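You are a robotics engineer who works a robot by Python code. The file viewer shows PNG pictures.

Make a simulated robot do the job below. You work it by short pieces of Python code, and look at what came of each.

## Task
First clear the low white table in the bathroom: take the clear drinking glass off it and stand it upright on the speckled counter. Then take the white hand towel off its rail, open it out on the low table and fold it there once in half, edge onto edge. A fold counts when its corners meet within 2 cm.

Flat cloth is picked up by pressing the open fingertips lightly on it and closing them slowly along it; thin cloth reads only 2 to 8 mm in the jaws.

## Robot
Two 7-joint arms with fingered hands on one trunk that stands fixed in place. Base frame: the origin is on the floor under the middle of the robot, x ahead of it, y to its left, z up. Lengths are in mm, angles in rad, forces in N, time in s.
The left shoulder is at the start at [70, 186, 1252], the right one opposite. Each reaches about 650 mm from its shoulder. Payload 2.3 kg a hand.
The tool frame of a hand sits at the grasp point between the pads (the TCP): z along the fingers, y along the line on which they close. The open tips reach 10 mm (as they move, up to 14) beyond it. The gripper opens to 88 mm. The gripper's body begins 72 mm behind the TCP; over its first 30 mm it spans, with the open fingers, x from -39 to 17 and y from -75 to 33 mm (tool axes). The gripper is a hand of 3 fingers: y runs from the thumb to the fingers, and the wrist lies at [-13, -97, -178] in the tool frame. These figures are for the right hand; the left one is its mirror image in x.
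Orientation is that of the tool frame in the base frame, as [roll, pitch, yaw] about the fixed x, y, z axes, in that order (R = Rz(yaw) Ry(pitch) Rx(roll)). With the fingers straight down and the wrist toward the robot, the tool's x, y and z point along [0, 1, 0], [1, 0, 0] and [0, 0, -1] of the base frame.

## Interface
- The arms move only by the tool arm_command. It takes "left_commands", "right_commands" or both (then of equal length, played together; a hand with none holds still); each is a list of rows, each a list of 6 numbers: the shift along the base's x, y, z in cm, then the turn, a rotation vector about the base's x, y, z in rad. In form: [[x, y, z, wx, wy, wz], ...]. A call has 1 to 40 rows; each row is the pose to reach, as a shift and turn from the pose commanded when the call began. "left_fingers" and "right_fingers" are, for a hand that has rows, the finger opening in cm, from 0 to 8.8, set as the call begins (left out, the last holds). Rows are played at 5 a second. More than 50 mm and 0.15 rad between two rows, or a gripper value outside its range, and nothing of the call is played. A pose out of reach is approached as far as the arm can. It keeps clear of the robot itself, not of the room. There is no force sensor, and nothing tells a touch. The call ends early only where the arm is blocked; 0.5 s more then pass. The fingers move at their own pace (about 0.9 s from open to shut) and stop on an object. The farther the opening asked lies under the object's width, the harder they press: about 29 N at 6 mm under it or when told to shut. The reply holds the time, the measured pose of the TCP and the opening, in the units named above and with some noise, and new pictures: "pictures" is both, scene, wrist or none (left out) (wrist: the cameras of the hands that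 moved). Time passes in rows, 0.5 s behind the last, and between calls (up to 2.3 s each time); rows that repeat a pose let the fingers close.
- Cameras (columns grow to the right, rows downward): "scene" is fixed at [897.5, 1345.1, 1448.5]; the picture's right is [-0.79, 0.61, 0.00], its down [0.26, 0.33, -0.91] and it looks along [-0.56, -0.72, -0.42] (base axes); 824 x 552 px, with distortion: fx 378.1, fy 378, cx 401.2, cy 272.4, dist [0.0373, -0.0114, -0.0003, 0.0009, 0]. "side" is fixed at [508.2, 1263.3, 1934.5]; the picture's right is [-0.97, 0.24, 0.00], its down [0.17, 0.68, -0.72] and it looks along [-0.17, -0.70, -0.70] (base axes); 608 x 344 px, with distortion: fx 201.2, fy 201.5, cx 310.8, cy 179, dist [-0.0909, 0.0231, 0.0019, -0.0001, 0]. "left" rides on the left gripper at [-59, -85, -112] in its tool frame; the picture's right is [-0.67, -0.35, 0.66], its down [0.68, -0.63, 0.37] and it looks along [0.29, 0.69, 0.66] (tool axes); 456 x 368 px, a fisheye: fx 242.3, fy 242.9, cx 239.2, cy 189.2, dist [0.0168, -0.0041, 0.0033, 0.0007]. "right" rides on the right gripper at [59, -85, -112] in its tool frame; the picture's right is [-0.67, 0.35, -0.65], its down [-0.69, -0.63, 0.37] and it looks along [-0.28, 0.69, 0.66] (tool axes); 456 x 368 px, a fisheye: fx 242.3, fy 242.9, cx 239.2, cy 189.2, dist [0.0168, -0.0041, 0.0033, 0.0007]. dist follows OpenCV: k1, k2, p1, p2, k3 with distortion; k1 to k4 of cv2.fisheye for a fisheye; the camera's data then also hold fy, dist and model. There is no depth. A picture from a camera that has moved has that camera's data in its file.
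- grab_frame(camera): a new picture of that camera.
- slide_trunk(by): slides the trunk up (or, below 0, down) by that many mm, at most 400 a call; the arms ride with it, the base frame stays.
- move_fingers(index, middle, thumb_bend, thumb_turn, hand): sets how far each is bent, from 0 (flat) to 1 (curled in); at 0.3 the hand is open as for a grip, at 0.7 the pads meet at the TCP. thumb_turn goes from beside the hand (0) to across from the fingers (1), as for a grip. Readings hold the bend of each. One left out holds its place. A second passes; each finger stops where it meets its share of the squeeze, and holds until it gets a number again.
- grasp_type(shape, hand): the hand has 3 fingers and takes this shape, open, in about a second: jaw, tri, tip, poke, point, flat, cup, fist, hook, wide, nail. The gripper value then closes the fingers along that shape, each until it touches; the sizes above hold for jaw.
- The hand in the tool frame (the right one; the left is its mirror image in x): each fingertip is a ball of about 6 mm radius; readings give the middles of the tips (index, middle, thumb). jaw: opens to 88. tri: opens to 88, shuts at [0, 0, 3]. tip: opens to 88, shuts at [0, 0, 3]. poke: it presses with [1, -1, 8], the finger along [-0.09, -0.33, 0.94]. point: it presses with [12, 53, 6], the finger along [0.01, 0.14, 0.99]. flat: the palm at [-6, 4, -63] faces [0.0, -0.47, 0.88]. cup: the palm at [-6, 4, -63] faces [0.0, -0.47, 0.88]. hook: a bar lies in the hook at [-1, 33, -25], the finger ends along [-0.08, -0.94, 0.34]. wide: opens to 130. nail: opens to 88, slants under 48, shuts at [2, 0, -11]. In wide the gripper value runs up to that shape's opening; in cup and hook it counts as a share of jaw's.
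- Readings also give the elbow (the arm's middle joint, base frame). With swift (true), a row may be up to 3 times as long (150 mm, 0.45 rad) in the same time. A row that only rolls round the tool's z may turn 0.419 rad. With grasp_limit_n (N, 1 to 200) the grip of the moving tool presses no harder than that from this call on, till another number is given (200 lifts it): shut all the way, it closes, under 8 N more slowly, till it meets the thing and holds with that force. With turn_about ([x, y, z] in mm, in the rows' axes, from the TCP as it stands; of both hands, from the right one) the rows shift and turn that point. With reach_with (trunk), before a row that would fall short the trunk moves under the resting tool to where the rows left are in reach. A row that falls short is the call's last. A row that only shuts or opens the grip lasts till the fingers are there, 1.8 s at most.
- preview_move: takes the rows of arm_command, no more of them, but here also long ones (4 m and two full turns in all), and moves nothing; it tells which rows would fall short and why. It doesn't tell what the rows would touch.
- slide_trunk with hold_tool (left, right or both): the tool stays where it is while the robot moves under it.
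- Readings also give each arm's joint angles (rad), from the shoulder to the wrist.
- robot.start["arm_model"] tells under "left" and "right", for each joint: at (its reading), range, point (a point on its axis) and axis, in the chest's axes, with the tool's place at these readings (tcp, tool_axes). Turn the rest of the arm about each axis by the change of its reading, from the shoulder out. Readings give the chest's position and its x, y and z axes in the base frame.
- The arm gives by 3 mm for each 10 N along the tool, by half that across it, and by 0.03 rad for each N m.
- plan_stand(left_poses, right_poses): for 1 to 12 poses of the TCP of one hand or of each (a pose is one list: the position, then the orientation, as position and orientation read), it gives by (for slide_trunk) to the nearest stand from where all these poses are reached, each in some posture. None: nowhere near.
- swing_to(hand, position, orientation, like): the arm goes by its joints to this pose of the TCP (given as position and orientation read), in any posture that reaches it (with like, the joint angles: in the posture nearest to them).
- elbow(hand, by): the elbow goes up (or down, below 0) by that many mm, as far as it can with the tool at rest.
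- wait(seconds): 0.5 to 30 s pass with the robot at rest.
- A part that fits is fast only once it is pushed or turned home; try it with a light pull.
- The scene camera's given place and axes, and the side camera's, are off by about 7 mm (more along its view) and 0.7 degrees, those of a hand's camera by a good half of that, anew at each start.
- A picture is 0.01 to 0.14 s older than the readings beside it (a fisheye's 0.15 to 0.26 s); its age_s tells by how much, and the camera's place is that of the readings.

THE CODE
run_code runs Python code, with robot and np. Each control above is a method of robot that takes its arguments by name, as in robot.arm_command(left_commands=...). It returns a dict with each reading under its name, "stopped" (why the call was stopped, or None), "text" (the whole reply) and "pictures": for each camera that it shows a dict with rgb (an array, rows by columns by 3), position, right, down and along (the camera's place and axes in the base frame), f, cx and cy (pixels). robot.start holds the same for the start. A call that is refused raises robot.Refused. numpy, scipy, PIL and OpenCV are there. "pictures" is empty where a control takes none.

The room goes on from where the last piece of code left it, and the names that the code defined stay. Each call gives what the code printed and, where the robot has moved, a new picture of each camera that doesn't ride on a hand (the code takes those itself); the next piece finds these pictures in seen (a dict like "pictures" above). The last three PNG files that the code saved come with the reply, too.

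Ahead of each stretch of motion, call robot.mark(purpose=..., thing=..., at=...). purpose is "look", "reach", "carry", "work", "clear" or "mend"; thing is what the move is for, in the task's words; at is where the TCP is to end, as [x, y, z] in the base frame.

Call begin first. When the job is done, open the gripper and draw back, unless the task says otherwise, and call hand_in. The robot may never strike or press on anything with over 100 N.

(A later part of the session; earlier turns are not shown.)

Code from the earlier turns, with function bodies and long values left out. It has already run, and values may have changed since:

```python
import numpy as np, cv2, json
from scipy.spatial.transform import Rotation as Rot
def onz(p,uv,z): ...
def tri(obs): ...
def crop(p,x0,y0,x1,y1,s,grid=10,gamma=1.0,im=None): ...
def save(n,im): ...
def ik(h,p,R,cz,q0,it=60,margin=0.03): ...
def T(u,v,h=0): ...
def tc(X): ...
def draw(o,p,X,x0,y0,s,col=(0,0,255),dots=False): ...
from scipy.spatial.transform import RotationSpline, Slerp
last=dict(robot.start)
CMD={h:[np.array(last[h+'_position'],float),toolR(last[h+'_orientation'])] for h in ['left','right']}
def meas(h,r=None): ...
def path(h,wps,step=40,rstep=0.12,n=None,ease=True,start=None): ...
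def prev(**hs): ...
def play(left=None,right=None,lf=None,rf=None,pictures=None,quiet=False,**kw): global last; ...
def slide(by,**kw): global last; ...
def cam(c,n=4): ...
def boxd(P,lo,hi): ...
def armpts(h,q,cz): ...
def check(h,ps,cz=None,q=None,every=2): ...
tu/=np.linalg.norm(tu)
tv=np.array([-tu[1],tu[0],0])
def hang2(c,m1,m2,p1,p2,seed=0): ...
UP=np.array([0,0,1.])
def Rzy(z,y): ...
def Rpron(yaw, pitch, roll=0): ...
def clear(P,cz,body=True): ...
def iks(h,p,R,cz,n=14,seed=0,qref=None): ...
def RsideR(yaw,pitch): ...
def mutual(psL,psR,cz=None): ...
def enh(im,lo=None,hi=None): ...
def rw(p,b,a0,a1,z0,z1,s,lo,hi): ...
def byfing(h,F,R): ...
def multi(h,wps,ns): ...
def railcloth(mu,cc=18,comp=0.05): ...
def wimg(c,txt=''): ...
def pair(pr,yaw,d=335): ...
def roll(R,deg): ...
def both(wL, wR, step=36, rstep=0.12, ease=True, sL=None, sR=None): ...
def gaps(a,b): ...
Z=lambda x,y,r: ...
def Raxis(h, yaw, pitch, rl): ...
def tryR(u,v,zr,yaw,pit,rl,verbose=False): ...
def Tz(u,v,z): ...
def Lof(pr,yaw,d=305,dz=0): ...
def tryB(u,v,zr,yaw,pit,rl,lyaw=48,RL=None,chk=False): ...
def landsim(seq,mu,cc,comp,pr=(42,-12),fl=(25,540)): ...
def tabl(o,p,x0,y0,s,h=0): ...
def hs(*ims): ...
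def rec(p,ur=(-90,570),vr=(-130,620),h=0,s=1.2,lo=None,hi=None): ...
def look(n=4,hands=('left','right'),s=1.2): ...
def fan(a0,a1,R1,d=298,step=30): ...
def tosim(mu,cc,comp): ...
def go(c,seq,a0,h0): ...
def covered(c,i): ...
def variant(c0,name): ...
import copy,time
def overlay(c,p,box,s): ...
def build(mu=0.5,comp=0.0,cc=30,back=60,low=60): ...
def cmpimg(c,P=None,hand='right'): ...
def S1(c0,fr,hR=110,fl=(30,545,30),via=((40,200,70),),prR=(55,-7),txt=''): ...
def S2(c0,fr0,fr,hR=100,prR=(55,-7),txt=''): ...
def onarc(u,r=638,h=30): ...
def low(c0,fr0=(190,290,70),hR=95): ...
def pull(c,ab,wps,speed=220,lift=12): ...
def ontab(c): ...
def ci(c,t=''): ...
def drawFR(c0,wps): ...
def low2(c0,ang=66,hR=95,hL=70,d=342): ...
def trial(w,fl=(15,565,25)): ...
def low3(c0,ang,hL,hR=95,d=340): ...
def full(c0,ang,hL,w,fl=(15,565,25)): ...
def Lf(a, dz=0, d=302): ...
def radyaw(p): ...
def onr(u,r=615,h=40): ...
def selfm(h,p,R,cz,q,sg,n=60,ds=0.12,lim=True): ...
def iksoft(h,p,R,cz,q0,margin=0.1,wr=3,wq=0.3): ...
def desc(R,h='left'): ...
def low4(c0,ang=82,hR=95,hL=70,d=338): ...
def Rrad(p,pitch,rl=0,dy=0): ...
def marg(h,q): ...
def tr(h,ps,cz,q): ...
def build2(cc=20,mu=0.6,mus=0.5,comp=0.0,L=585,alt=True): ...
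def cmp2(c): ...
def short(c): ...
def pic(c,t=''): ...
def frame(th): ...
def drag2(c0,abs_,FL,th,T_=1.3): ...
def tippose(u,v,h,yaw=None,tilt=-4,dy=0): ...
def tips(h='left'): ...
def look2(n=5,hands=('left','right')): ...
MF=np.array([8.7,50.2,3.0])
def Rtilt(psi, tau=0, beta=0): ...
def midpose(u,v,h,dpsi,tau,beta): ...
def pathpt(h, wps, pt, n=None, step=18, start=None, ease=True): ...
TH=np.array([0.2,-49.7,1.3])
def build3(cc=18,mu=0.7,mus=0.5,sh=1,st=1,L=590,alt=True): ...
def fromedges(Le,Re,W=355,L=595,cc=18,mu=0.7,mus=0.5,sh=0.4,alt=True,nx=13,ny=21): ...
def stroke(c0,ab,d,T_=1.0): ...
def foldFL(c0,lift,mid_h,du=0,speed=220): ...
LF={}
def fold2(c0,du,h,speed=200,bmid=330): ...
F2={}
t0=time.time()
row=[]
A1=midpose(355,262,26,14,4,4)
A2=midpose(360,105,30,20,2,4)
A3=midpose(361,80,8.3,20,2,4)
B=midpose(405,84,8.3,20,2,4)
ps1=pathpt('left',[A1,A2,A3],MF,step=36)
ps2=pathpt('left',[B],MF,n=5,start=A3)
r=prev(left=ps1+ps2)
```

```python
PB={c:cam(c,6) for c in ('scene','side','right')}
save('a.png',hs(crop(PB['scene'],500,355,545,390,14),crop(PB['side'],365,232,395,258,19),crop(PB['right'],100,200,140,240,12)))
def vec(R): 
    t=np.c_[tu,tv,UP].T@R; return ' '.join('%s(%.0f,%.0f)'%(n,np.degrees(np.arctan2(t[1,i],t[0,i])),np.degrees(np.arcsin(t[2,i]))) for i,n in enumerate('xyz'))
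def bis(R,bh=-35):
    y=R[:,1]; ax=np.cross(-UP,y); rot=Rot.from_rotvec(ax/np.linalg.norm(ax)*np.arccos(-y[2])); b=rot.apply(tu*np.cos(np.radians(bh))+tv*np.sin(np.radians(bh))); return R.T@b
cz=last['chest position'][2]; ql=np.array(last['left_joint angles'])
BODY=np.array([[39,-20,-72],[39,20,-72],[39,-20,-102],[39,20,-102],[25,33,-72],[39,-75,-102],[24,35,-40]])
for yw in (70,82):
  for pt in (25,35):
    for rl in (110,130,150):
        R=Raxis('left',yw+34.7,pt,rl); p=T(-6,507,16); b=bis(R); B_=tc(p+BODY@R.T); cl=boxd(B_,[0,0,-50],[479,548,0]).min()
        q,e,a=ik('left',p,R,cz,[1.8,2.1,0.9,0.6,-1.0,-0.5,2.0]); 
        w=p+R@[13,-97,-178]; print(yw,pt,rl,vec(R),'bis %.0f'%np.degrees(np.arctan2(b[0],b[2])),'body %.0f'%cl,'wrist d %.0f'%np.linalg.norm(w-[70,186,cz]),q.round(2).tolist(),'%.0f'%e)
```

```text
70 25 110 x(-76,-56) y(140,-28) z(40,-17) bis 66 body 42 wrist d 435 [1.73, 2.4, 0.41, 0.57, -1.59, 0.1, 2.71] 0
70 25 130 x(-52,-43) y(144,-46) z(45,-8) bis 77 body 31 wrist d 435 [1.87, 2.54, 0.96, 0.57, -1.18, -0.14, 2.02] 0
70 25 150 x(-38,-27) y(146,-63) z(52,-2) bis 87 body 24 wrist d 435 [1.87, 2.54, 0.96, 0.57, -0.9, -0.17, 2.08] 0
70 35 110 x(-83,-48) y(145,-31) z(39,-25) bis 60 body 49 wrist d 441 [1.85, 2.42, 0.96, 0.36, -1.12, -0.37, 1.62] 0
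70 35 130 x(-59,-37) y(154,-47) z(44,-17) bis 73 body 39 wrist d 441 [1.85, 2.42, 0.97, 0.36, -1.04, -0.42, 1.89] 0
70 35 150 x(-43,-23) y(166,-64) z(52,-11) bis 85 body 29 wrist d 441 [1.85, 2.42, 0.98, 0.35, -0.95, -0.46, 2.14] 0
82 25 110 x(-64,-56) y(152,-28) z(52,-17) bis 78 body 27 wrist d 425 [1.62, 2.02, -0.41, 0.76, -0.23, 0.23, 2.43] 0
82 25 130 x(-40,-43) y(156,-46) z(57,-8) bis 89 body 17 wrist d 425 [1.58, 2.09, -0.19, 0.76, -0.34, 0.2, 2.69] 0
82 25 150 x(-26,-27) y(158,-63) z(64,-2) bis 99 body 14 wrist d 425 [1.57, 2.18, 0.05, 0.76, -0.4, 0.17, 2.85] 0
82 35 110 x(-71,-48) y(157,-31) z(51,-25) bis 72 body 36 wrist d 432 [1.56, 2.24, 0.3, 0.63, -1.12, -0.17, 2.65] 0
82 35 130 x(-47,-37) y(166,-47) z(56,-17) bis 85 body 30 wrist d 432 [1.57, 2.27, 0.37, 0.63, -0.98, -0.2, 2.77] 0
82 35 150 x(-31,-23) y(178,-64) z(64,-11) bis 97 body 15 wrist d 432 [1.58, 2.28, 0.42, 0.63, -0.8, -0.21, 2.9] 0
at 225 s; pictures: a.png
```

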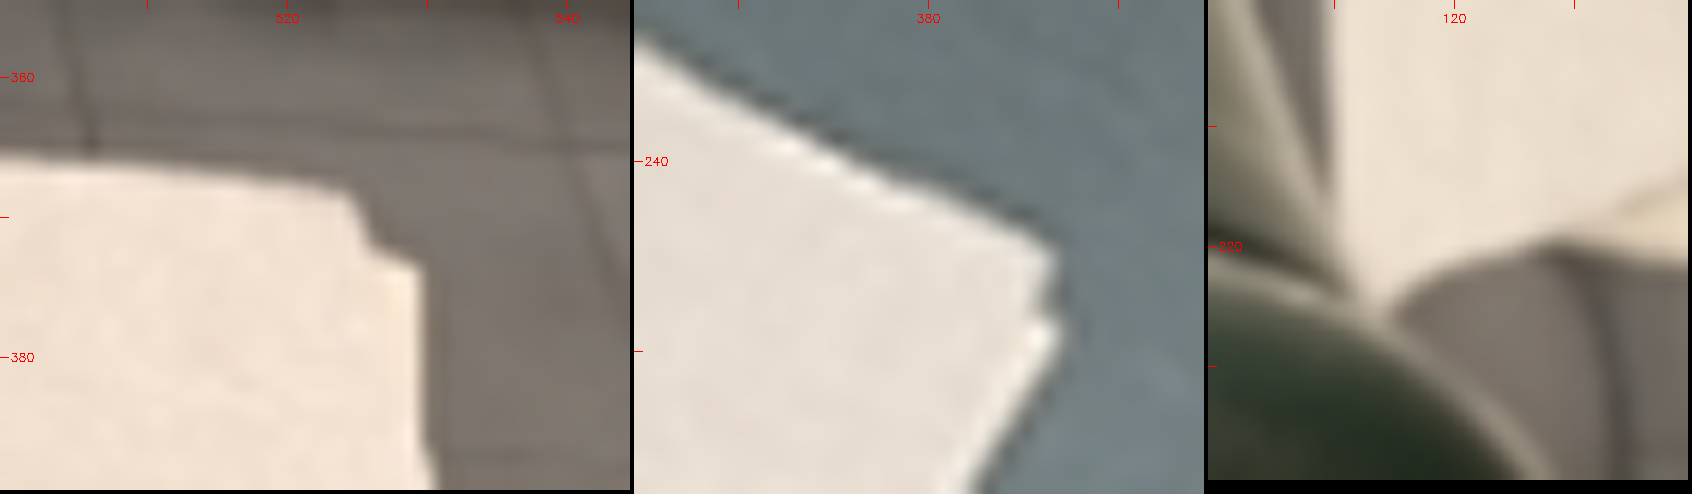

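```python
X=tri([(PB['scene'],(524.0,368.0)),(PB['side'],(386.5,244.0)),(PB['right'],(113.0,227.0))]); print(X)
FLw=X[0] if isinstance(X,tuple) else X; print('FL',tc(FLw))
print('C',tc(onz(PB['scene'],(529.3,373.1),448)),tc(onz(PB['side'],(386.8,248.1),448)),'FL z=450',tc(onz(PB['scene'],(524.0,368.0),450)),tc(onz(PB['side'],(386.5,244.0),450)))
# end poses over the near-left corner
bt=np.array([np.sin(np.radians(68)),0,np.cos(np.radians(68))])
qr=np.array(last['right_joint angles']); res=[]
pe=T(72,12,22); hb=tu*np.cos(np.radians(55))+tv*np.sin(np.radians(55))
t0=time.time()
for cz_ in (760,840,920):
  RB=armpts('right',qr,cz_)
  for yw in range(-90,91,30):
    for pt in (30,45,60):
      for rl in (30,60,90):
        R=Raxis('left',yw+34.7,pt,rl); w=pe+R@[13,-97,-178]; d=np.linalg.norm(w-[70,186,cz_])
        if d<205 or d>430: continue
        b=R@bt; n=R[:,1]; be=np.degrees(np.arcsin(-b[2])); bh=b-UP*b[2]
        # ideal: bisector and finger-side normal both in the vertical plane of the corner's bisector
        side=np.cross(UP,hb); mis=np.degrees(np.arcsin(np.clip(np.hypot(b@side,n@side),0,1)))
        if n@hb<0.2 or mis>45: continue
        best=None
        for q0 in ([1.0,2.3,1.4,2.1,-2,-0.8,2],[-0.5,0.6,-1.4,2.1,-2,-1,1],[-0.8,0.9,-0.5,2,0.5,1,-1],[0.3,1.2,1.0,2.2,-1.5,-1,0]):
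            q,e,a=ik('left',pe,R,cz_,q0,margin=0.1)
            if e<1 and a<0.01:
                A=armpts('left',q,cz_); cl=(clear(A[0],cz_)-A[1])[3:].min(); mu=(np.linalg.norm(A[0][:,None]-RB[0][None],axis=2)-A[1][:,None]-RB[1][None]).min()
                if cl>10: res.append((mis,cz_,yw,pt,rl,vec(R),'bis down %.0f d %.0f cl %.0f mut %.0f'%(be,d,cl,mu),q.round(2).tolist()))
print(time.time()-t0,len(res))
for r_ in sorted(res)[:45]: print('%.0f'%r_[0],*r_[1:])
```

```text
(array([-265.8,  681.7,  445.7]), [array([-0.3, -0.5]), array([0. , 0.3]), array([0.1, 0.2])])
FL [-32.9 526.   -2.3]
C [ -0.6 547.2   0. ] [ -3.1 542.7   0. ] FL z=450 [-24.4 526.6   2. ] [-32.4 524.6   2. ]
2.3318190574645996 37
12 840 0 30 90 x(176,-56) y(65,-14) z(-33,-30) bis down 74 d 289 cl 13 mut 81 [0.48, -0.25, -0.36, 1.93, -2.17, -1.77, -0.49]
12 840 0 30 90 x(176,-56) y(65,-14) z(-33,-30) bis down 74 d 289 cl 15 mut 69 [0.52, -0.14, -0.26, 1.93, -2.27, -1.87, -0.57]
12 920 0 30 90 x(176,-56) y(65,-14) z(-33,-30) bis down 74 d 364 cl 15 mut 84 [0.37, -0.07, -0.23, 1.42, -2.36, -1.66, -0.86]
23 840 0 45 90 x(177,-41) y(69,-20) z(-40,-42) bis down 60 d 244 cl 22 mut 45 [0.68, -0.04, -0.27, 2.18, -2.62, -1.85, -0.62]
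23 840 0 45 90 x(177,-41) y(69,-20) z(-40,-42) bis down 60 d 244 cl 22 mut 59 [0.61, -0.24, -0.41, 2.18, -2.48, -1.73, -0.43]
23 920 0 45 90 x(177,-41) y(69,-20) z(-40,-42) bis down 60 d 320 cl 22 mut 53 [0.58, 0.06, -0.16, 1.74, -2.69, -1.62, -0.89]
23 840 0 30 60 x(132,-45) y(50,8) z(-32,-44) bis down 66 d 289 cl 11 mut 82 [0.47, -0.27, -0.37, 1.93, -2.07, -1.78, -0.98]
23 840 0 30 60 x(132,-45) y(50,8) z(-32,-44) bis down 66 d 289 cl 13 mut 81 [0.48, -0.26, -0.36, 1.93, -2.08, -1.79, -0.99]
23 920 0 30 60 x(132,-45) y(50,8) z(-32,-44) bis down 66 d 364 cl 16 mut 94 [0.33, -0.19, -0.39, 1.42, -2.14, -1.61, -1.29]
24 760 -30 30 90 x(146,-56) y(35,-14) z(-63,-30) bis down 74 d 259 cl 15 mut 151 [1.34, 2.45, 0.17, 2.1, -1.93, 0.81, 1.05]
24 760 -30 30 90 x(146,-56) y(35,-14) z(-63,-30) bis down 74 d 259 cl 15 mut 151 [1.34, 2.45, 0.17, 2.1, 1.22, -0.82, -2.09]
24 840 -30 30 90 x(146,-56) y(35,-14) z(-63,-30) bis down 74 d 322 cl 15 mut 192 [1.78, 2.46, -0.11, 1.72, 1.16, -0.81, -2.04]
24 840 -30 30 90 x(146,-56) y(35,-14) z(-63,-30) bis down 74 d 322 cl 15 mut 192 [1.78, 2.47, -0.1, 1.72, -1.99, 0.81, 1.11]
24 920 -30 30 90 x(146,-56) y(35,-14) z(-63,-30) bis down 74 d 391 cl 15 mut 150 [-0.08, 0.82, 1.04, 1.18, 2.15, -1.62, -1.83]
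24 920 -30 30 90 x(146,-56) y(35,-14) z(-63,-30) bis down 74 d 391 cl 15 mut 215 [2.28, 2.47, -0.57, 1.18, -1.93, 0.99, 1.25]
32 760 -30 45 90 x(147,-41) y(39,-20) z(-70,-42) bis down 60 d 215 cl 22 mut 118 [1.13, 2.47, 0.41, 2.34, 1.66, -0.52, -2.45]
32 840 -30 45 90 x(147,-41) y(39,-20) z(-70,-42) bis down 60 d 276 cl 22 mut 160 [1.61, 2.47, 0.12, 2.01, 1.63, -0.46, -2.51]
32 920 -30 45 90 x(147,-41) y(39,-20) z(-70,-42) bis down 60 d 344 cl 22 mut 137 [0.25, 0.98, 0.74, 1.57, 2.29, -1.48, -1.96]
35 840 0 60 90 x(178,-26) y(75,-24) z(-52,-53) bis down 45 d 212 cl 27 mut 130 [1.69, 2.47, 0.1, 2.35, -0.39, 0.92, -0.06]
35 920 0 60 90 x(178,-26) y(75,-24) z(-52,-53) bis down 45 d 287 cl 27 mut 144 [0.33, 1.12, 0.97, 1.94, 2.76, -1.3, -2.04]
35 840 0 45 60 x(141,-34) y(50,-2) z(-43,-56) bis down 56 d 244 cl 29 mut 62 [0.59, -0.28, -0.44, 2.18, -2.37, -1.72, -0.9]
35 840 0 45 60 x(141,-34) y(50,-2) z(-43,-56) bis down 56 d 244 cl 42 mut 140 [1.78, 2.47, -0.17, 2.18, -1.05, 1.05, -0.08]
35 920 0 45 60 x(141,-34) y(50,-2) z(-43,-56) bis down 56 d 320 cl 42 mut 211 [2.18, 2.47, -0.48, 1.74, -1.08, 1.06, 0.12]
38 760 -30 30 60 x(102,-45) y(20,8) z(-62,-44) bis down 66 d 259 cl 36 mut 153 [1.34, 2.45, 0.17, 2.1, -1.97, 0.89, 0.56]
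38 760 -30 30 60 x(102,-45) y(20,8) z(-62,-44) bis down 66 d 259 cl 36 mut 153 [1.34, 2.45, 0.17, 2.1, 1.18, -0.89, -2.58]
38 840 -30 30 60 x(102,-45) y(20,8) z(-62,-44) bis down 66 d 322 cl 36 mut 201 [1.78, 2.47, -0.1, 1.72, -2.02, 0.89, 0.61]
38 840 -30 30 60 x(102,-45) y(20,8) z(-62,-44) bis down 66 d 322 cl 36 mut 201 [1.78, 2.47, -0.1, 1.72, 1.12, -0.89, -2.53]
38 920 -30 30 60 x(102,-45) y(20,8) z(-62,-44) bis down 66 d 391 cl 36 mut 215 [2.28, 2.47, -0.57, 1.18, -1.95, 1.07, 0.74]
38 920 -30 30 60 x(102,-45) y(20,8) z(-62,-44) bis down 66 d 391 cl 36 mut 215 [2.28, 2.47, -0.57, 1.18, 1.2, -1.07, -2.41]
39 840 0 30 30 x(108,-22) y(29,25) z(-18,-56) bis down 41 d 289 cl 44 mut 195 [1.98, 2.47, -0.45, 1.93, -1.45, 1.35, -0.28]
39 920 0 30 30 x(108,-22) y(29,25) z(-18,-56) bis down 41 d 364 cl 44 mut 197 [2.48, 2.47, -0.95, 1.42, -1.25, 1.51, -0.04]
41 840 30 45 60 x(171,-34) y(80,-2) z(-13,-56) bis down 56 d 227 cl 21 mut 29 [0.97, 0.21, 0.1, 2.27, -2.45, -1.68, -1.23]
41 920 30 45 60 x(171,-34) y(80,-2) z(-13,-56) bis down 56 d 307 cl 21 mut 34 [0.78, 0.21, 0.17, 1.82, -2.46, -1.49, -1.43]
41 840 30 45 90 x(-153,-41) y(99,-20) z(-10,-42) bis down 60 d 227 cl 21 mut 39 [0.94, 0.4, 0.22, 2.27, -2.62, -1.75, -0.89]
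41 920 30 45 90 x(-153,-41) y(99,-20) z(-10,-42) bis down 60 d 307 cl 21 mut 43 [0.74, 0.37, 0.32, 1.82, -2.64, -1.53, -1.06]
44 840 -30 60 90 x(148,-26) y(45,-24) z(-82,-53) bis down 45 d 238 cl 27 mut 136 [1.55, 2.47, 0.31, 2.22, -0.33, 0.43, -0.49]
44 920 -30 60 90 x(148,-26) y(45,-24) z(-82,-53) bis down 45 d 307 cl 27 mut 200 [1.95, 2.46, -0.01, 1.82, -0.58, 0.36, -0.29]
at 225 s; pictures: none, as the robot has not moved
```

```python
RS=Raxis('left',74+34.7,29,122); print(vec(RS), bis(RS).round(2))
PG=T(-9,503,14); PLo=T(-9,503,-1); PPre=PLo-RS[:,2]*42+[0,0,-9]; print(tc(PPre))
def tipsat(p,R,op):
    y=op/2+6; z=np.interp(op,[0,20,45,60,88],[3,6.5,8,7,2.5]); return tc(p+np.array([[-5,y,z],[8.7,y,z],[0,-y-1,z]])@R.T).round(0).tolist()
for p in (PPre,PLo,PG): print(tipsat(p,RS,56))
print(tipsat(PG,RS,4))
p0,R0=CMD['left']; sl=Slerp([0,1],Rot.from_matrix([R0,RS])); print('rot',Rot.from_matrix(RS@R0.T).magnitude())
wp=[(p0+[0,0,35],sl(0.02).as_matrix()),(T(240,290,95),sl(0.38).as_matrix()),(T(50,440,90),sl(0.8).as_matrix()),(T(-38,462,55),sl(0.97).as_matrix()),(PPre,RS)]
psA=path('left',wp,step=44,rstep=0.135); psB=path('left',[(PLo,RS),(PG,RS)],step=14,start=psA[-1])
print(len(psA),len(psB)); check('left',psA+psB,every=2); r=prev(left=psA+psB)
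for p,R in psA[-7:]: print(tipsat(p,R,56))
```

```text
x(-60,-46) y(150,-40) z(47,-15) [ 1.  -0.   0.3]
[-36.8 473.4   0.8]
[[-56.0, 495.0, -19.0], [-52.0, 487.0, -29.0], [-9.0, 465.0, 21.0]]
[[-28.0, 524.0, -21.0], [-24.0, 516.0, -31.0], [19.0, 494.0, 19.0]]
[[-28.0, 524.0, -6.0], [-24.0, 516.0, -16.0], [19.0, 494.0, 34.0]]
[[-14.0, 512.0, 12.0], [-9.0, 504.0, 2.0], [-1.0, 502.0, 19.0]]
rot 2.575165773667859
23 6
1 [340. 517. 484.] [1.12, 1.59, 1.86, 1.58, -2.14, -1.26, 1.46] e 0 0.00 elb [ 90. 415. 699.] clear 21 (0)
3 [316. 534. 518.] [1.14, 1.75, 1.88, 1.73, -2.17, -1.28, 1.69] e 0 0.00 elb [ 55. 415. 716.] clear 57 (0)
5 [247. 576. 532.] [1.15, 2.05, 1.76, 1.82, -2.17, -1.08, 1.85] e 0 0.00 elb [ -5. 400. 739.] clear 73 (1)
7 [172. 616. 540.] [1.21, 2.27, 1.6, 1.79, -2.18, -0.87, 1.91] e 0 0.00 elb [-51. 375. 747.] clear 81 (1)
9 [ 96. 643. 543.] [1.32, 2.46, 1.47, 1.73, -2.2, -0.72, 1.98] e 0 0.00 elb [-88. 348. 739.] clear 83 (0)
11 [ 34. 649. 543.] [1.04, 2.54, 1.29, 1.72, -2.44, -0.4, 2.62] e 0 0.00 elb [-85. 334. 783.] clear 80 (0)
13 [-26. 654. 542.] [1.0, 2.54, 1.15, 1.59, -2.52, -0.27, 2.97] e 8 0.04 elb [-83. 333. 788.] clear 72 (0)
15 [-83. 657. 541.] [1.03, 2.54, 1.02, 1.42, -2.29, -0.13, 2.97] e 13 0.08 elb [-88. 332. 781.] clear 66 (0)
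17 [-137.  658.  539.] [1.07, 2.54, 0.87, 1.27, -2.03, -0.02, 2.97] e 12 0.09 elb [-93. 331. 772.] clear 59 (0)
19 [-197.  644.  529.] [0.96, 2.4, 0.5, 1.33, -0.86, 0.36, 2.36] e 0 0.00 elb [-73. 349. 776.] clear 51 (0)
21 [-236.  627.  494.] [1.17, 2.42, 0.38, 1.22, -0.76, 0.33, 2.42] e 0 0.00 elb [-92. 343. 746.] clear 51 (2)
23 [-239.  636.  449.] [1.45, 2.37, 0.23, 0.99, -0.71, 0.29, 2.4] e 0 0.00 elb [-92. 348. 698.] clear 23 (1)
25 [-236.  654.  448.] [1.54, 2.36, 0.25, 0.85, -0.78, 0.18, 2.41] e 0 0.00 elb [-89. 351. 683.] clear 14 (2)
27 [-233.  676.  449.] [1.74, 2.4, 0.46, 0.6, -1.02, -0.03, 2.34] e 0 0.00 elb [-85. 349. 654.] clear -1 (2)
29 [-233.  676.  462.] [1.62, 2.37, 0.41, 0.69, -0.96, 0.01, 2.41] e 0 0.00 elb [-87. 351. 672.] clear 7 (2)
min clear -1
left hand would fall short: row 20, 21, 22, 23, 24 (row 20: joint 2, 5 at its end (1 is at the shoulder); short by 21.0 mm and 0.087 rad; another posture of the arm reaches the last pose; with reach_with the robot looks for a place from which the rows are in reach)
left fingertips at the last pose, as now bent (base frame): [[-273.0, 677.0, 432.0], [-265.0, 674.0, 422.0], [-194.0, 680.0, 493.0]]
[[47.0, 464.0, 79.0], [44.0, 457.0, 68.0], [85.0, 411.0, 100.0]]
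[[20.0, 477.0, 75.0], [19.0, 469.0, 64.0], [62.0, 428.0, 100.0]]
[[-14.0, 482.0, 66.0], [-13.0, 474.0, 55.0], [30.0, 439.0, 95.0]]
[[-44.0, 484.0, 51.0], [-42.0, 476.0, 40.0], [2.0, 446.0, 85.0]]
[[-58.0, 486.0, 27.0], [-54.0, 478.0, 17.0], [-11.0, 454.0, 66.0]]
[[-58.0, 492.0, -4.0], [-53.0, 484.0, -14.0], [-10.0, 461.0, 35.0]]
[[-56.0, 495.0, -19.0], [-52.0, 487.0, -29.0], [-9.0, 465.0, 21.0]]
at 228 s; pictures: scene, side
```

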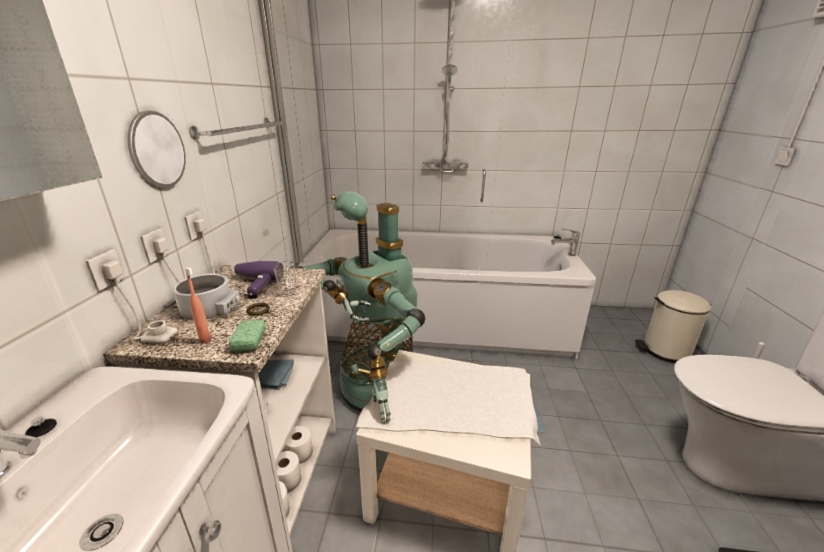

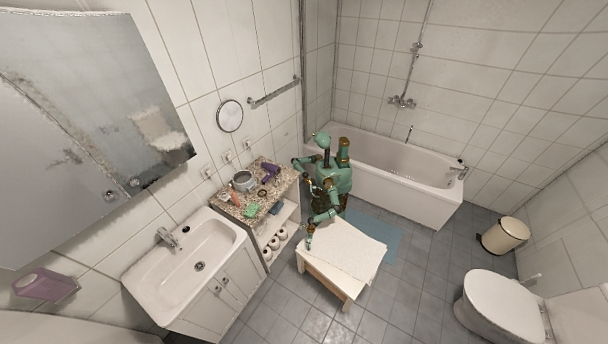

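```python
def RT(y,p,r): return Raxis('left',y+34.7,p,r)
print(desc(R0))
RS=RT(73,35,122); print(vec(RS), bis(RS).round(2))
PG=T(-9,503,15); PLo=T(-9,503,-1); PPre=PLo-RS[:,2]*42+[0,0,-14]; print(tc(PPre))
for p in (PPre,PLo,PG): print(tipsat(p,RS,56))
print(tipsat(PG,RS,4))
wp=[(p0+[0,0,35],R0),(T(230,290,85),RT(42,62,42)),(T(50,430,85),RT(66,50,92)),(PPre+[0,0,48],RS)]
psA=path('left',wp,step=46,rstep=0.14); qa=check('left',psA,every=2); r=prev(left=psA)
psB=path('left',[(PLo,RS),(PG,RS)],step=14,start=(PPre,RS)); check('left',psB,cz-48,qa,every=2)
for p,R in psA[-5:]: print(tipsat(p,R,56))
```

```text
axis yaw 61 pitch 65 | z yaw -79 pitch 86 | y yaw 74 up -4
x(-65,-42) y(154,-41) z(45,-20) [ 0.9 -0.   0.3]
[-36.9 475.2  -0.4]
[[-57.0, 495.0, -22.0], [-52.0, 486.0, -31.0], [-8.0, 468.0, 20.0]]
[[-29.0, 523.0, -22.0], [-24.0, 513.0, -32.0], [20.0, 496.0, 19.0]]
[[-29.0, 523.0, -6.0], [-24.0, 513.0, -16.0], [20.0, 496.0, 35.0]]
[[-14.0, 511.0, 12.0], [-9.0, 502.0, 3.0], [-0.0, 502.0, 20.0]]
1 [340. 517. 486.] [1.13, 1.58, 1.87, 1.57, -2.13, -1.27, 1.42] e 0 0.00 elb [ 91. 415. 699.] clear 22 (0)
3 [295. 544. 518.] [1.16, 1.77, 1.89, 1.64, -2.07, -1.31, 1.53] e 0 0.00 elb [ 52. 415. 717.] clear 54 (0)
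5 [215. 586. 527.] [1.16, 2.03, 1.79, 1.64, -1.96, -1.16, 1.52] e 0 0.00 elb [ -2. 401. 737.] clear 63 (0)
7 [133. 624. 532.] [1.22, 2.21, 1.67, 1.53, -1.85, -1.04, 1.41] e 0 0.00 elb [-40. 383. 744.] clear 67 (0)
9 [ 58. 640. 533.] [1.29, 2.37, 1.57, 1.47, -1.81, -0.98, 1.45] e 0 0.00 elb [-71. 363. 742.] clear 67 (0)
11 [  3. 644. 533.] [1.35, 2.49, 1.5, 1.47, -1.84, -0.93, 1.61] e 0 0.00 elb [-95. 342. 736.] clear 65 (0)
13 [-47. 647. 533.] [1.09, 2.53, 1.31, 1.42, -1.59, -0.63, 1.84] e 0 0.00 elb [-88. 335. 776.] clear 62 (0)
15 [-93. 649. 533.] [1.01, 2.53, 1.16, 1.35, -1.4, -0.49, 1.97] e 0 0.00 elb [-83. 334. 787.] clear 58 (0)
17 [-137.  650.  533.] [1.03, 2.53, 1.06, 1.25, -1.27, -0.47, 2.08] e 0 0.00 elb [-87. 333. 781.] clear 54 (0)
19 [-180.  648.  526.] [1.07, 2.54, 0.88, 1.19, -1.08, -0.28, 2.16] e 0 0.00 elb [-93. 331. 774.] clear 44 (0)
21 [-220.  642.  507.] [1.19, 2.53, 0.7, 1.13, -1.01, -0.1, 2.32] e 0 0.00 elb [-103.  329.  752.] clear 49 (0)
23 [-240.  638.  496.] [1.27, 2.53, 0.61, 1.07, -0.96, -0.02, 2.4] e 0 0.00 elb [-107.  328.  736.] clear 50 (2)
min clear 22
every row is in reach
left fingertips at the last pose, as now bent (base frame): [[-280.0, 636.0, 465.0], [-271.0, 631.0, 455.0], [-202.0, 644.0, 527.0]]
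1 [-239.  644.  447.] [1.3, 2.52, 0.63, 1.03, -0.97, -0.06, 2.39] e 0 0.00 elb [-107.  330.  683.] clear 22 (1)
3 [-235.  667.  447.] [1.42, 2.48, 0.7, 0.83, -1.0, -0.19, 2.3] e 0 0.00 elb [-101.  339.  660.] clear 6 (2)
5 [-233.  676.  459.] [1.43, 2.46, 0.76, 0.77, -0.99, -0.26, 2.26] e 0 0.00 elb [-98. 342. 659.] clear 4 (2)
6 [-233.  676.  463.] [1.41, 2.46, 0.77, 0.79, -0.99, -0.26, 2.26] e 0 0.00 elb [-98. 342. 663.] clear 7 (2)
min clear -1
[[-0.0, 474.0, 61.0], [-2.0, 463.0, 52.0], [49.0, 434.0, 91.0]]
[[-19.0, 481.0, 51.0], [-18.0, 471.0, 42.0], [30.0, 446.0, 85.0]]
[[-37.0, 488.0, 39.0], [-35.0, 478.0, 30.0], [12.0, 457.0, 77.0]]
[[-51.0, 493.0, 30.0], [-47.0, 483.0, 21.0], [-2.0, 465.0, 71.0]]
[[-57.0, 495.0, 26.0], [-52.0, 486.0, 17.0], [-8.0, 468.0, 68.0]]
at 230 s; pictures: scene, side
```

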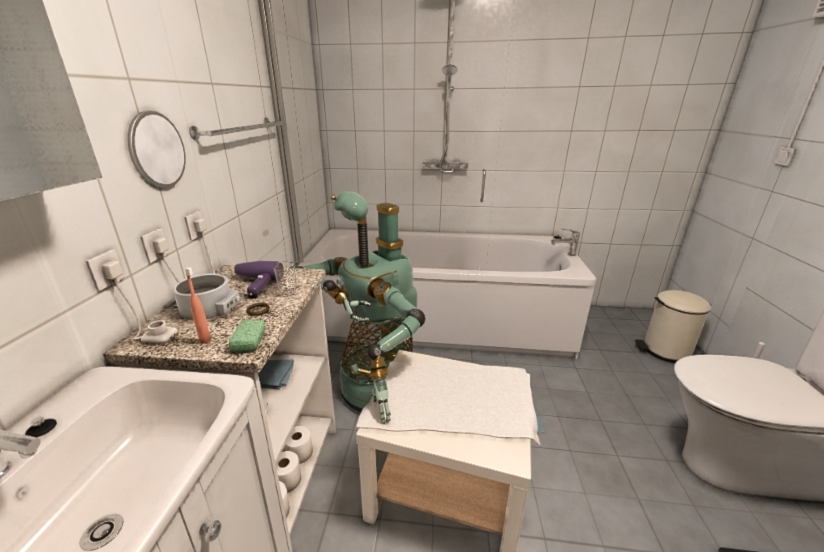

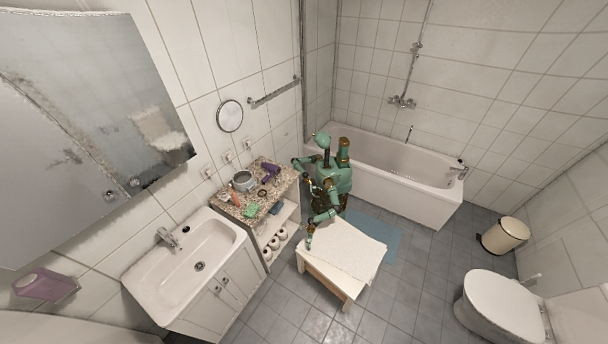

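```python
robot.mark(purpose='reach',thing='white hand towel',at=PG.round().tolist())
r=play(left=psA)
if not r['stopped'] and np.linalg.norm(meas('left')[0]-CMD['left'][0])<6:
    slide(-48)
print(tc(tips()).round(1).tolist()); PB=look2(3)
```

```text
left p [-240.8  639.1  495.3] err [-0.6  1.4 -0.3] rot err 0.005 w 79.9 q [1.257, 2.529, 0.606, 1.084, -1.087, -0.01, 2.541] elbow [-108.1, 328.9, 739.9]
t 236.1 chest [0.5, 1.9, 700.9] stopped None
left p [-240.2  637.6  448.3] err [ 0.  -0.1  0.7] rot err 0.005 w 79.9 q [1.258, 2.524, 0.592, 1.084, -1.213, -0.002, 2.677] elbow [-108.4, 327.7, 690.9]
right p [155.  182.9 590.5] err [0.2 1.7 0.5] rot err 0.007 w 45.6 q [1.653, 0.098, 1.6, 2.032, -1.395, -0.572, 2.089] elbow [297.5, -186.1, 673.5]
t 237.6 chest [-0.5, 2.1, 655.8] stopped None
[[-70.7, 496.8, -29.6], [-66.5, 487.8, -39.4], [-2.2, 459.2, 32.1]]
at 245 s; pictures: scene, side, a.png, b.png
```

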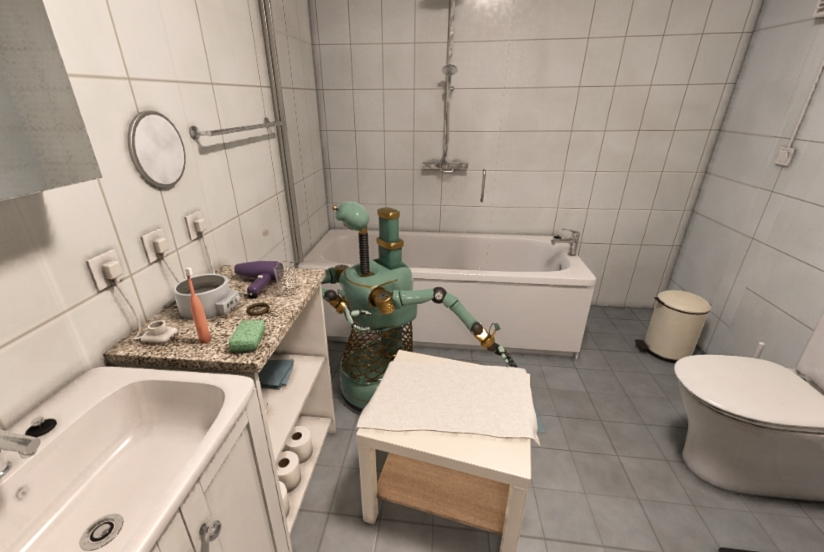

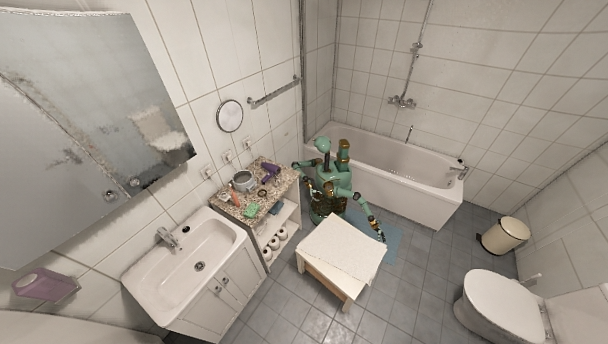

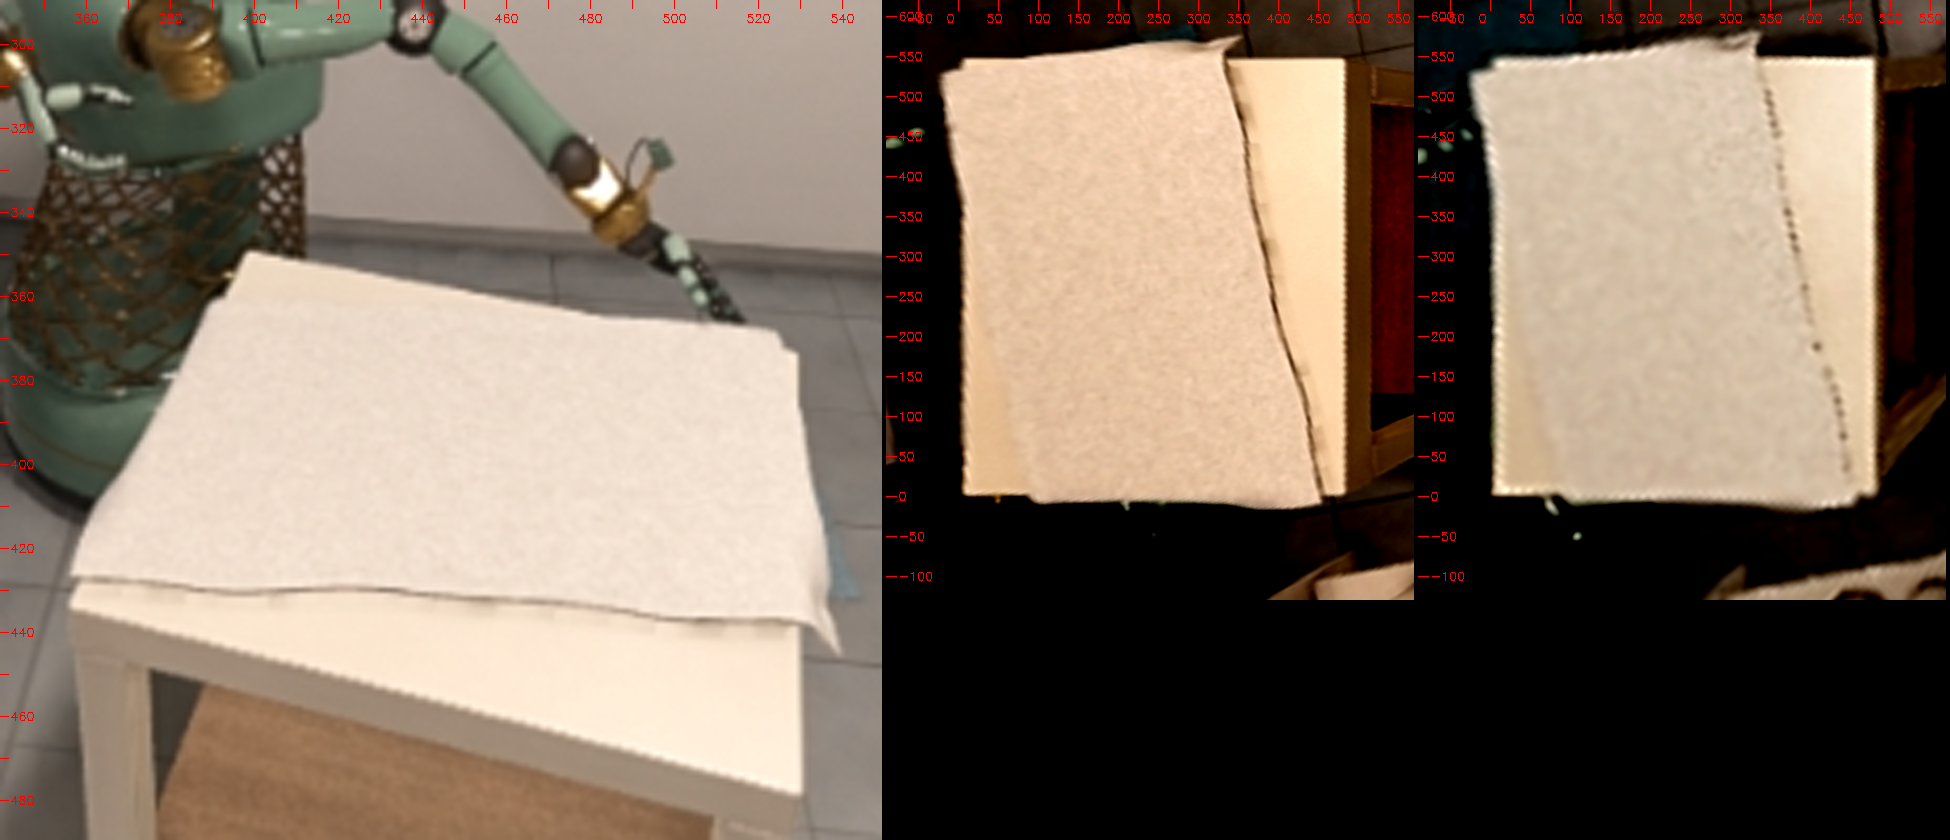

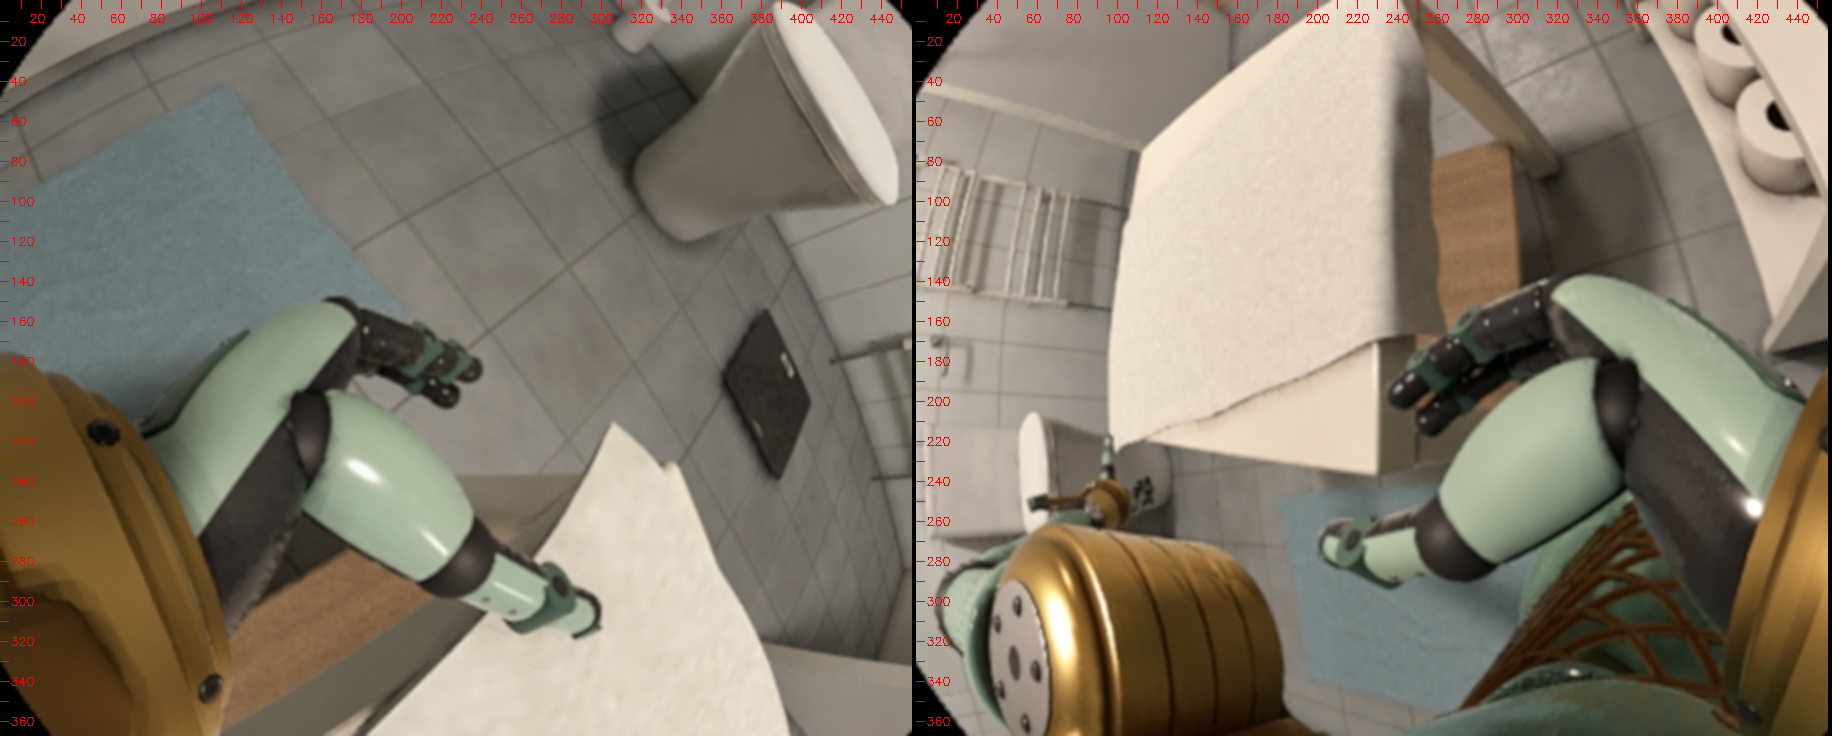

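```python
o=crop(PB['left'],200,170,380,340,5); o=np.ascontiguousarray(o)
draw(o,PB['left'],np.array([T(0,v) for v in range(380,549,12)]+[T(u,548) for u in range(0,200,20)]),200,170,5,(255,0,0))
draw(o,PB['left'],np.array([T(0,548,-h) for h in range(0,100,10)]),200,170,5,(255,0,0))
draw(o,PB['left'],tips(),200,170,5,(0,0,255),dots=True); draw(o,PB['left'],np.array([FLw]),200,170,5,(0,200,0),dots=True)
save('a.png',o)
X=tri([(PB['scene'],(524.0,368.0)),(PB['side'],(386.5,244.0)),(PB['left'],(306,210.5))]); print(tc(X[0]),X[1])
print(tc(onz(PB['left'],(337.5,231),448)))
```

```text
[-31.2 524.8  -1.9] [array([-0.6, -0.4]), array([-0.2,  0.4]), array([ 1.5, -3.7])]
[  1.1 541.8   0. ]
at 245 s; pictures: a.png
```

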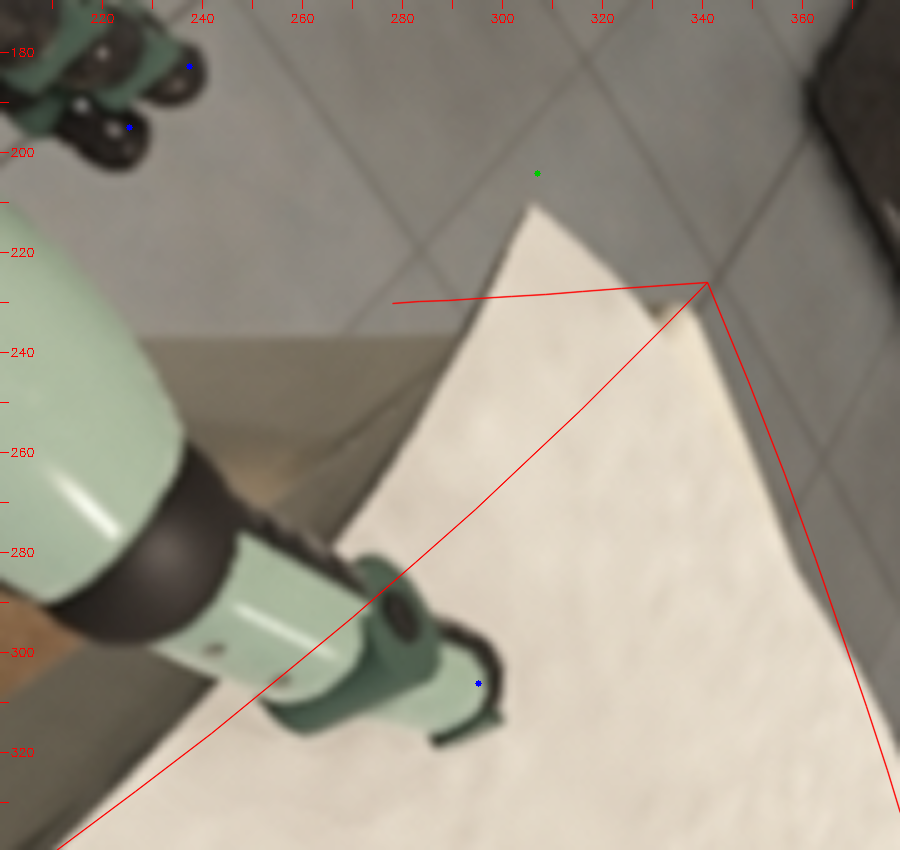

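```python
PG=T(-8,500,16); PLo=T(-9,500,-1)
psB=path('left',[(PLo,RS),(PG,RS)],step=14); r=prev(left=psB)
if 'every row is in reach' in r['text']:
    play(left=psB,lf=56); print(tc(tips()).round(1).tolist())
    P1=cam('left',2); P2=cam('scene',2)
    save('a.png',hs(crop(P1,120,100,420,368,3),crop(P2,470,320,550,400,10)))
```

```text
every row is in reach
left fingertips at the last pose, as now bent (base frame): [[-271.0, 673.0, 434.0], [-261.0, 669.0, 424.0], [-193.0, 682.0, 496.0]]
left p [-229.5  675.1  463.2] err [ 1.   0.6 -0.8] rot err 0.005 w 54.3 q [1.358, 2.464, 0.747, 0.86, -1.021, -0.215, 2.361] elbow [-98.9, 339.1, 672.5]
t 248.6 chest [0.8, 1.6, 654.4] stopped None
[[-29.3, 516.3, -4.7], [-25.1, 507.3, -14.3], [18.0, 490.8, 36.7]]
at 249 s; pictures: scene, side, a.png
```

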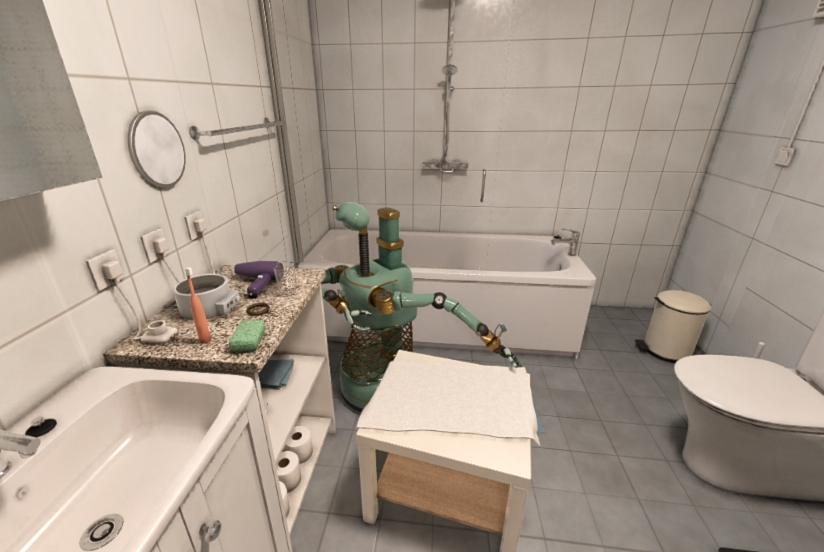

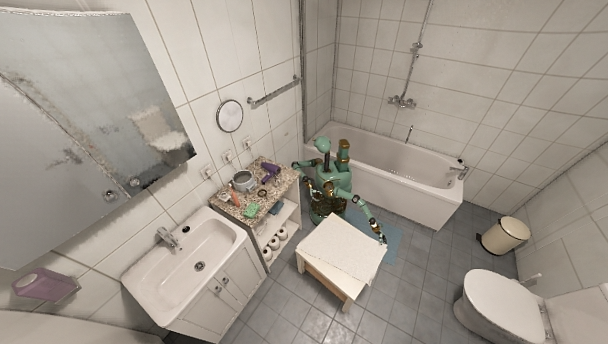

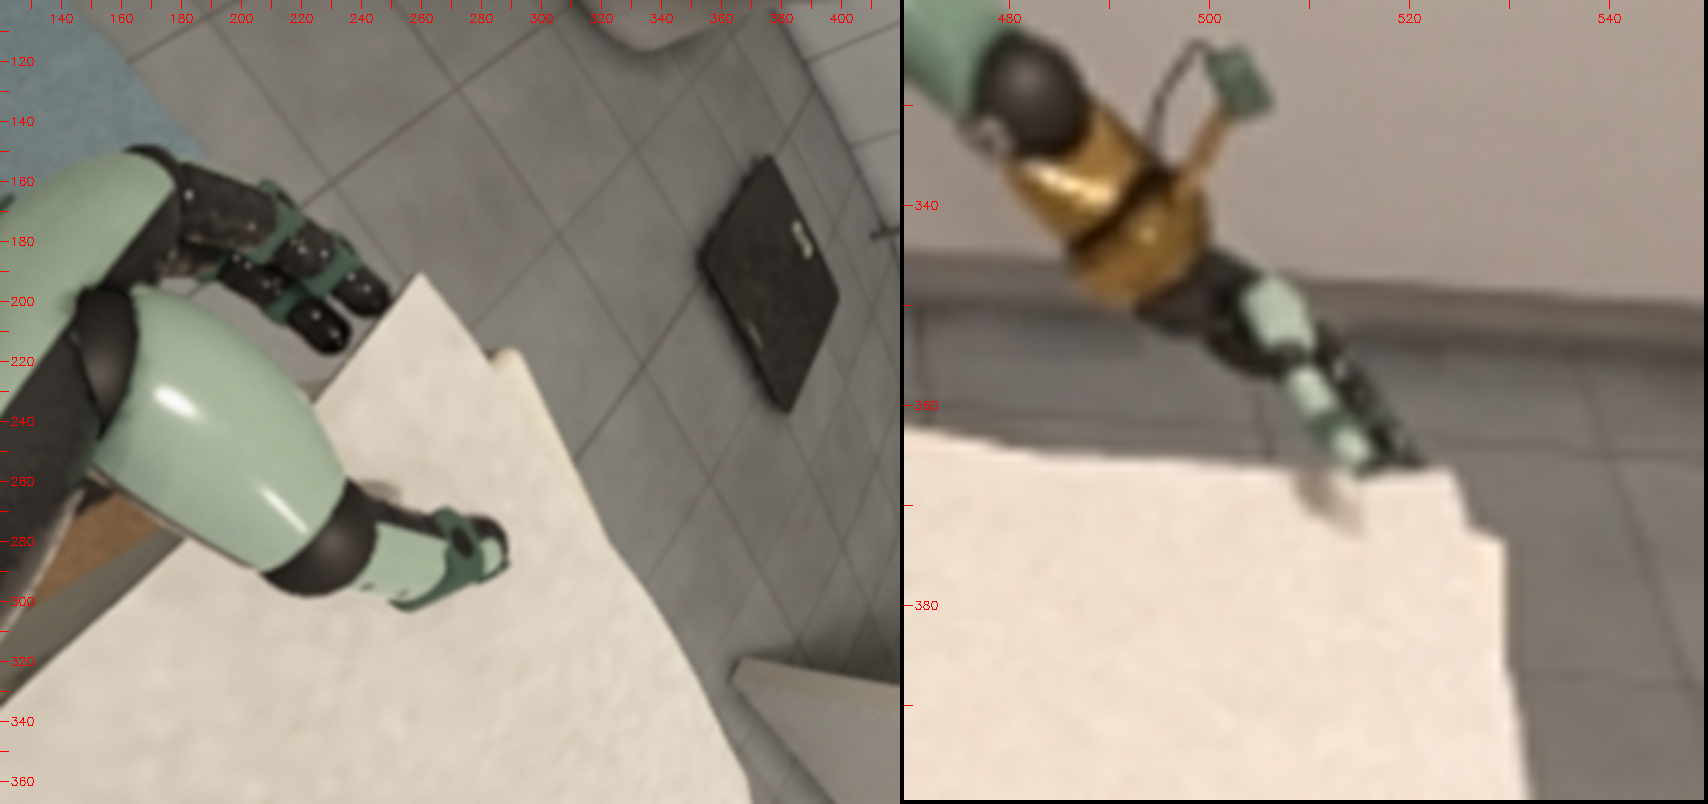

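```python
PG2=T(-3,500,19)
play(left=[(T(-5,500,16),RS),(PG2,RS),(PG2,RS)],lf=0); print(last['left_bend'],tc(tips()).round(1).tolist())
P1=cam('left',2); P2=cam('scene',2)
save('a.png',hs(crop(P1,120,100,420,368,3),crop(P2,470,320,550,400,10)))
```

```text
left p [-226.3  679.1  467.2] err [0.1 1.7 0.2] rot err 0.008 w 32.0 q [1.346, 2.452, 0.75, 0.857, -1.014, -0.222, 2.37] elbow [-95.2, 341.5, 673.0]
t 249.7 chest [0.8, 1.6, 654.4] stopped None
[0.57, 0.57, 0.55, 1.0] [[-14.7, 513.5, 8.3], [-10.9, 503.9, -1.6], [15.3, 494.6, 33.5]]
at 251 s; pictures: scene, side, a.png
```

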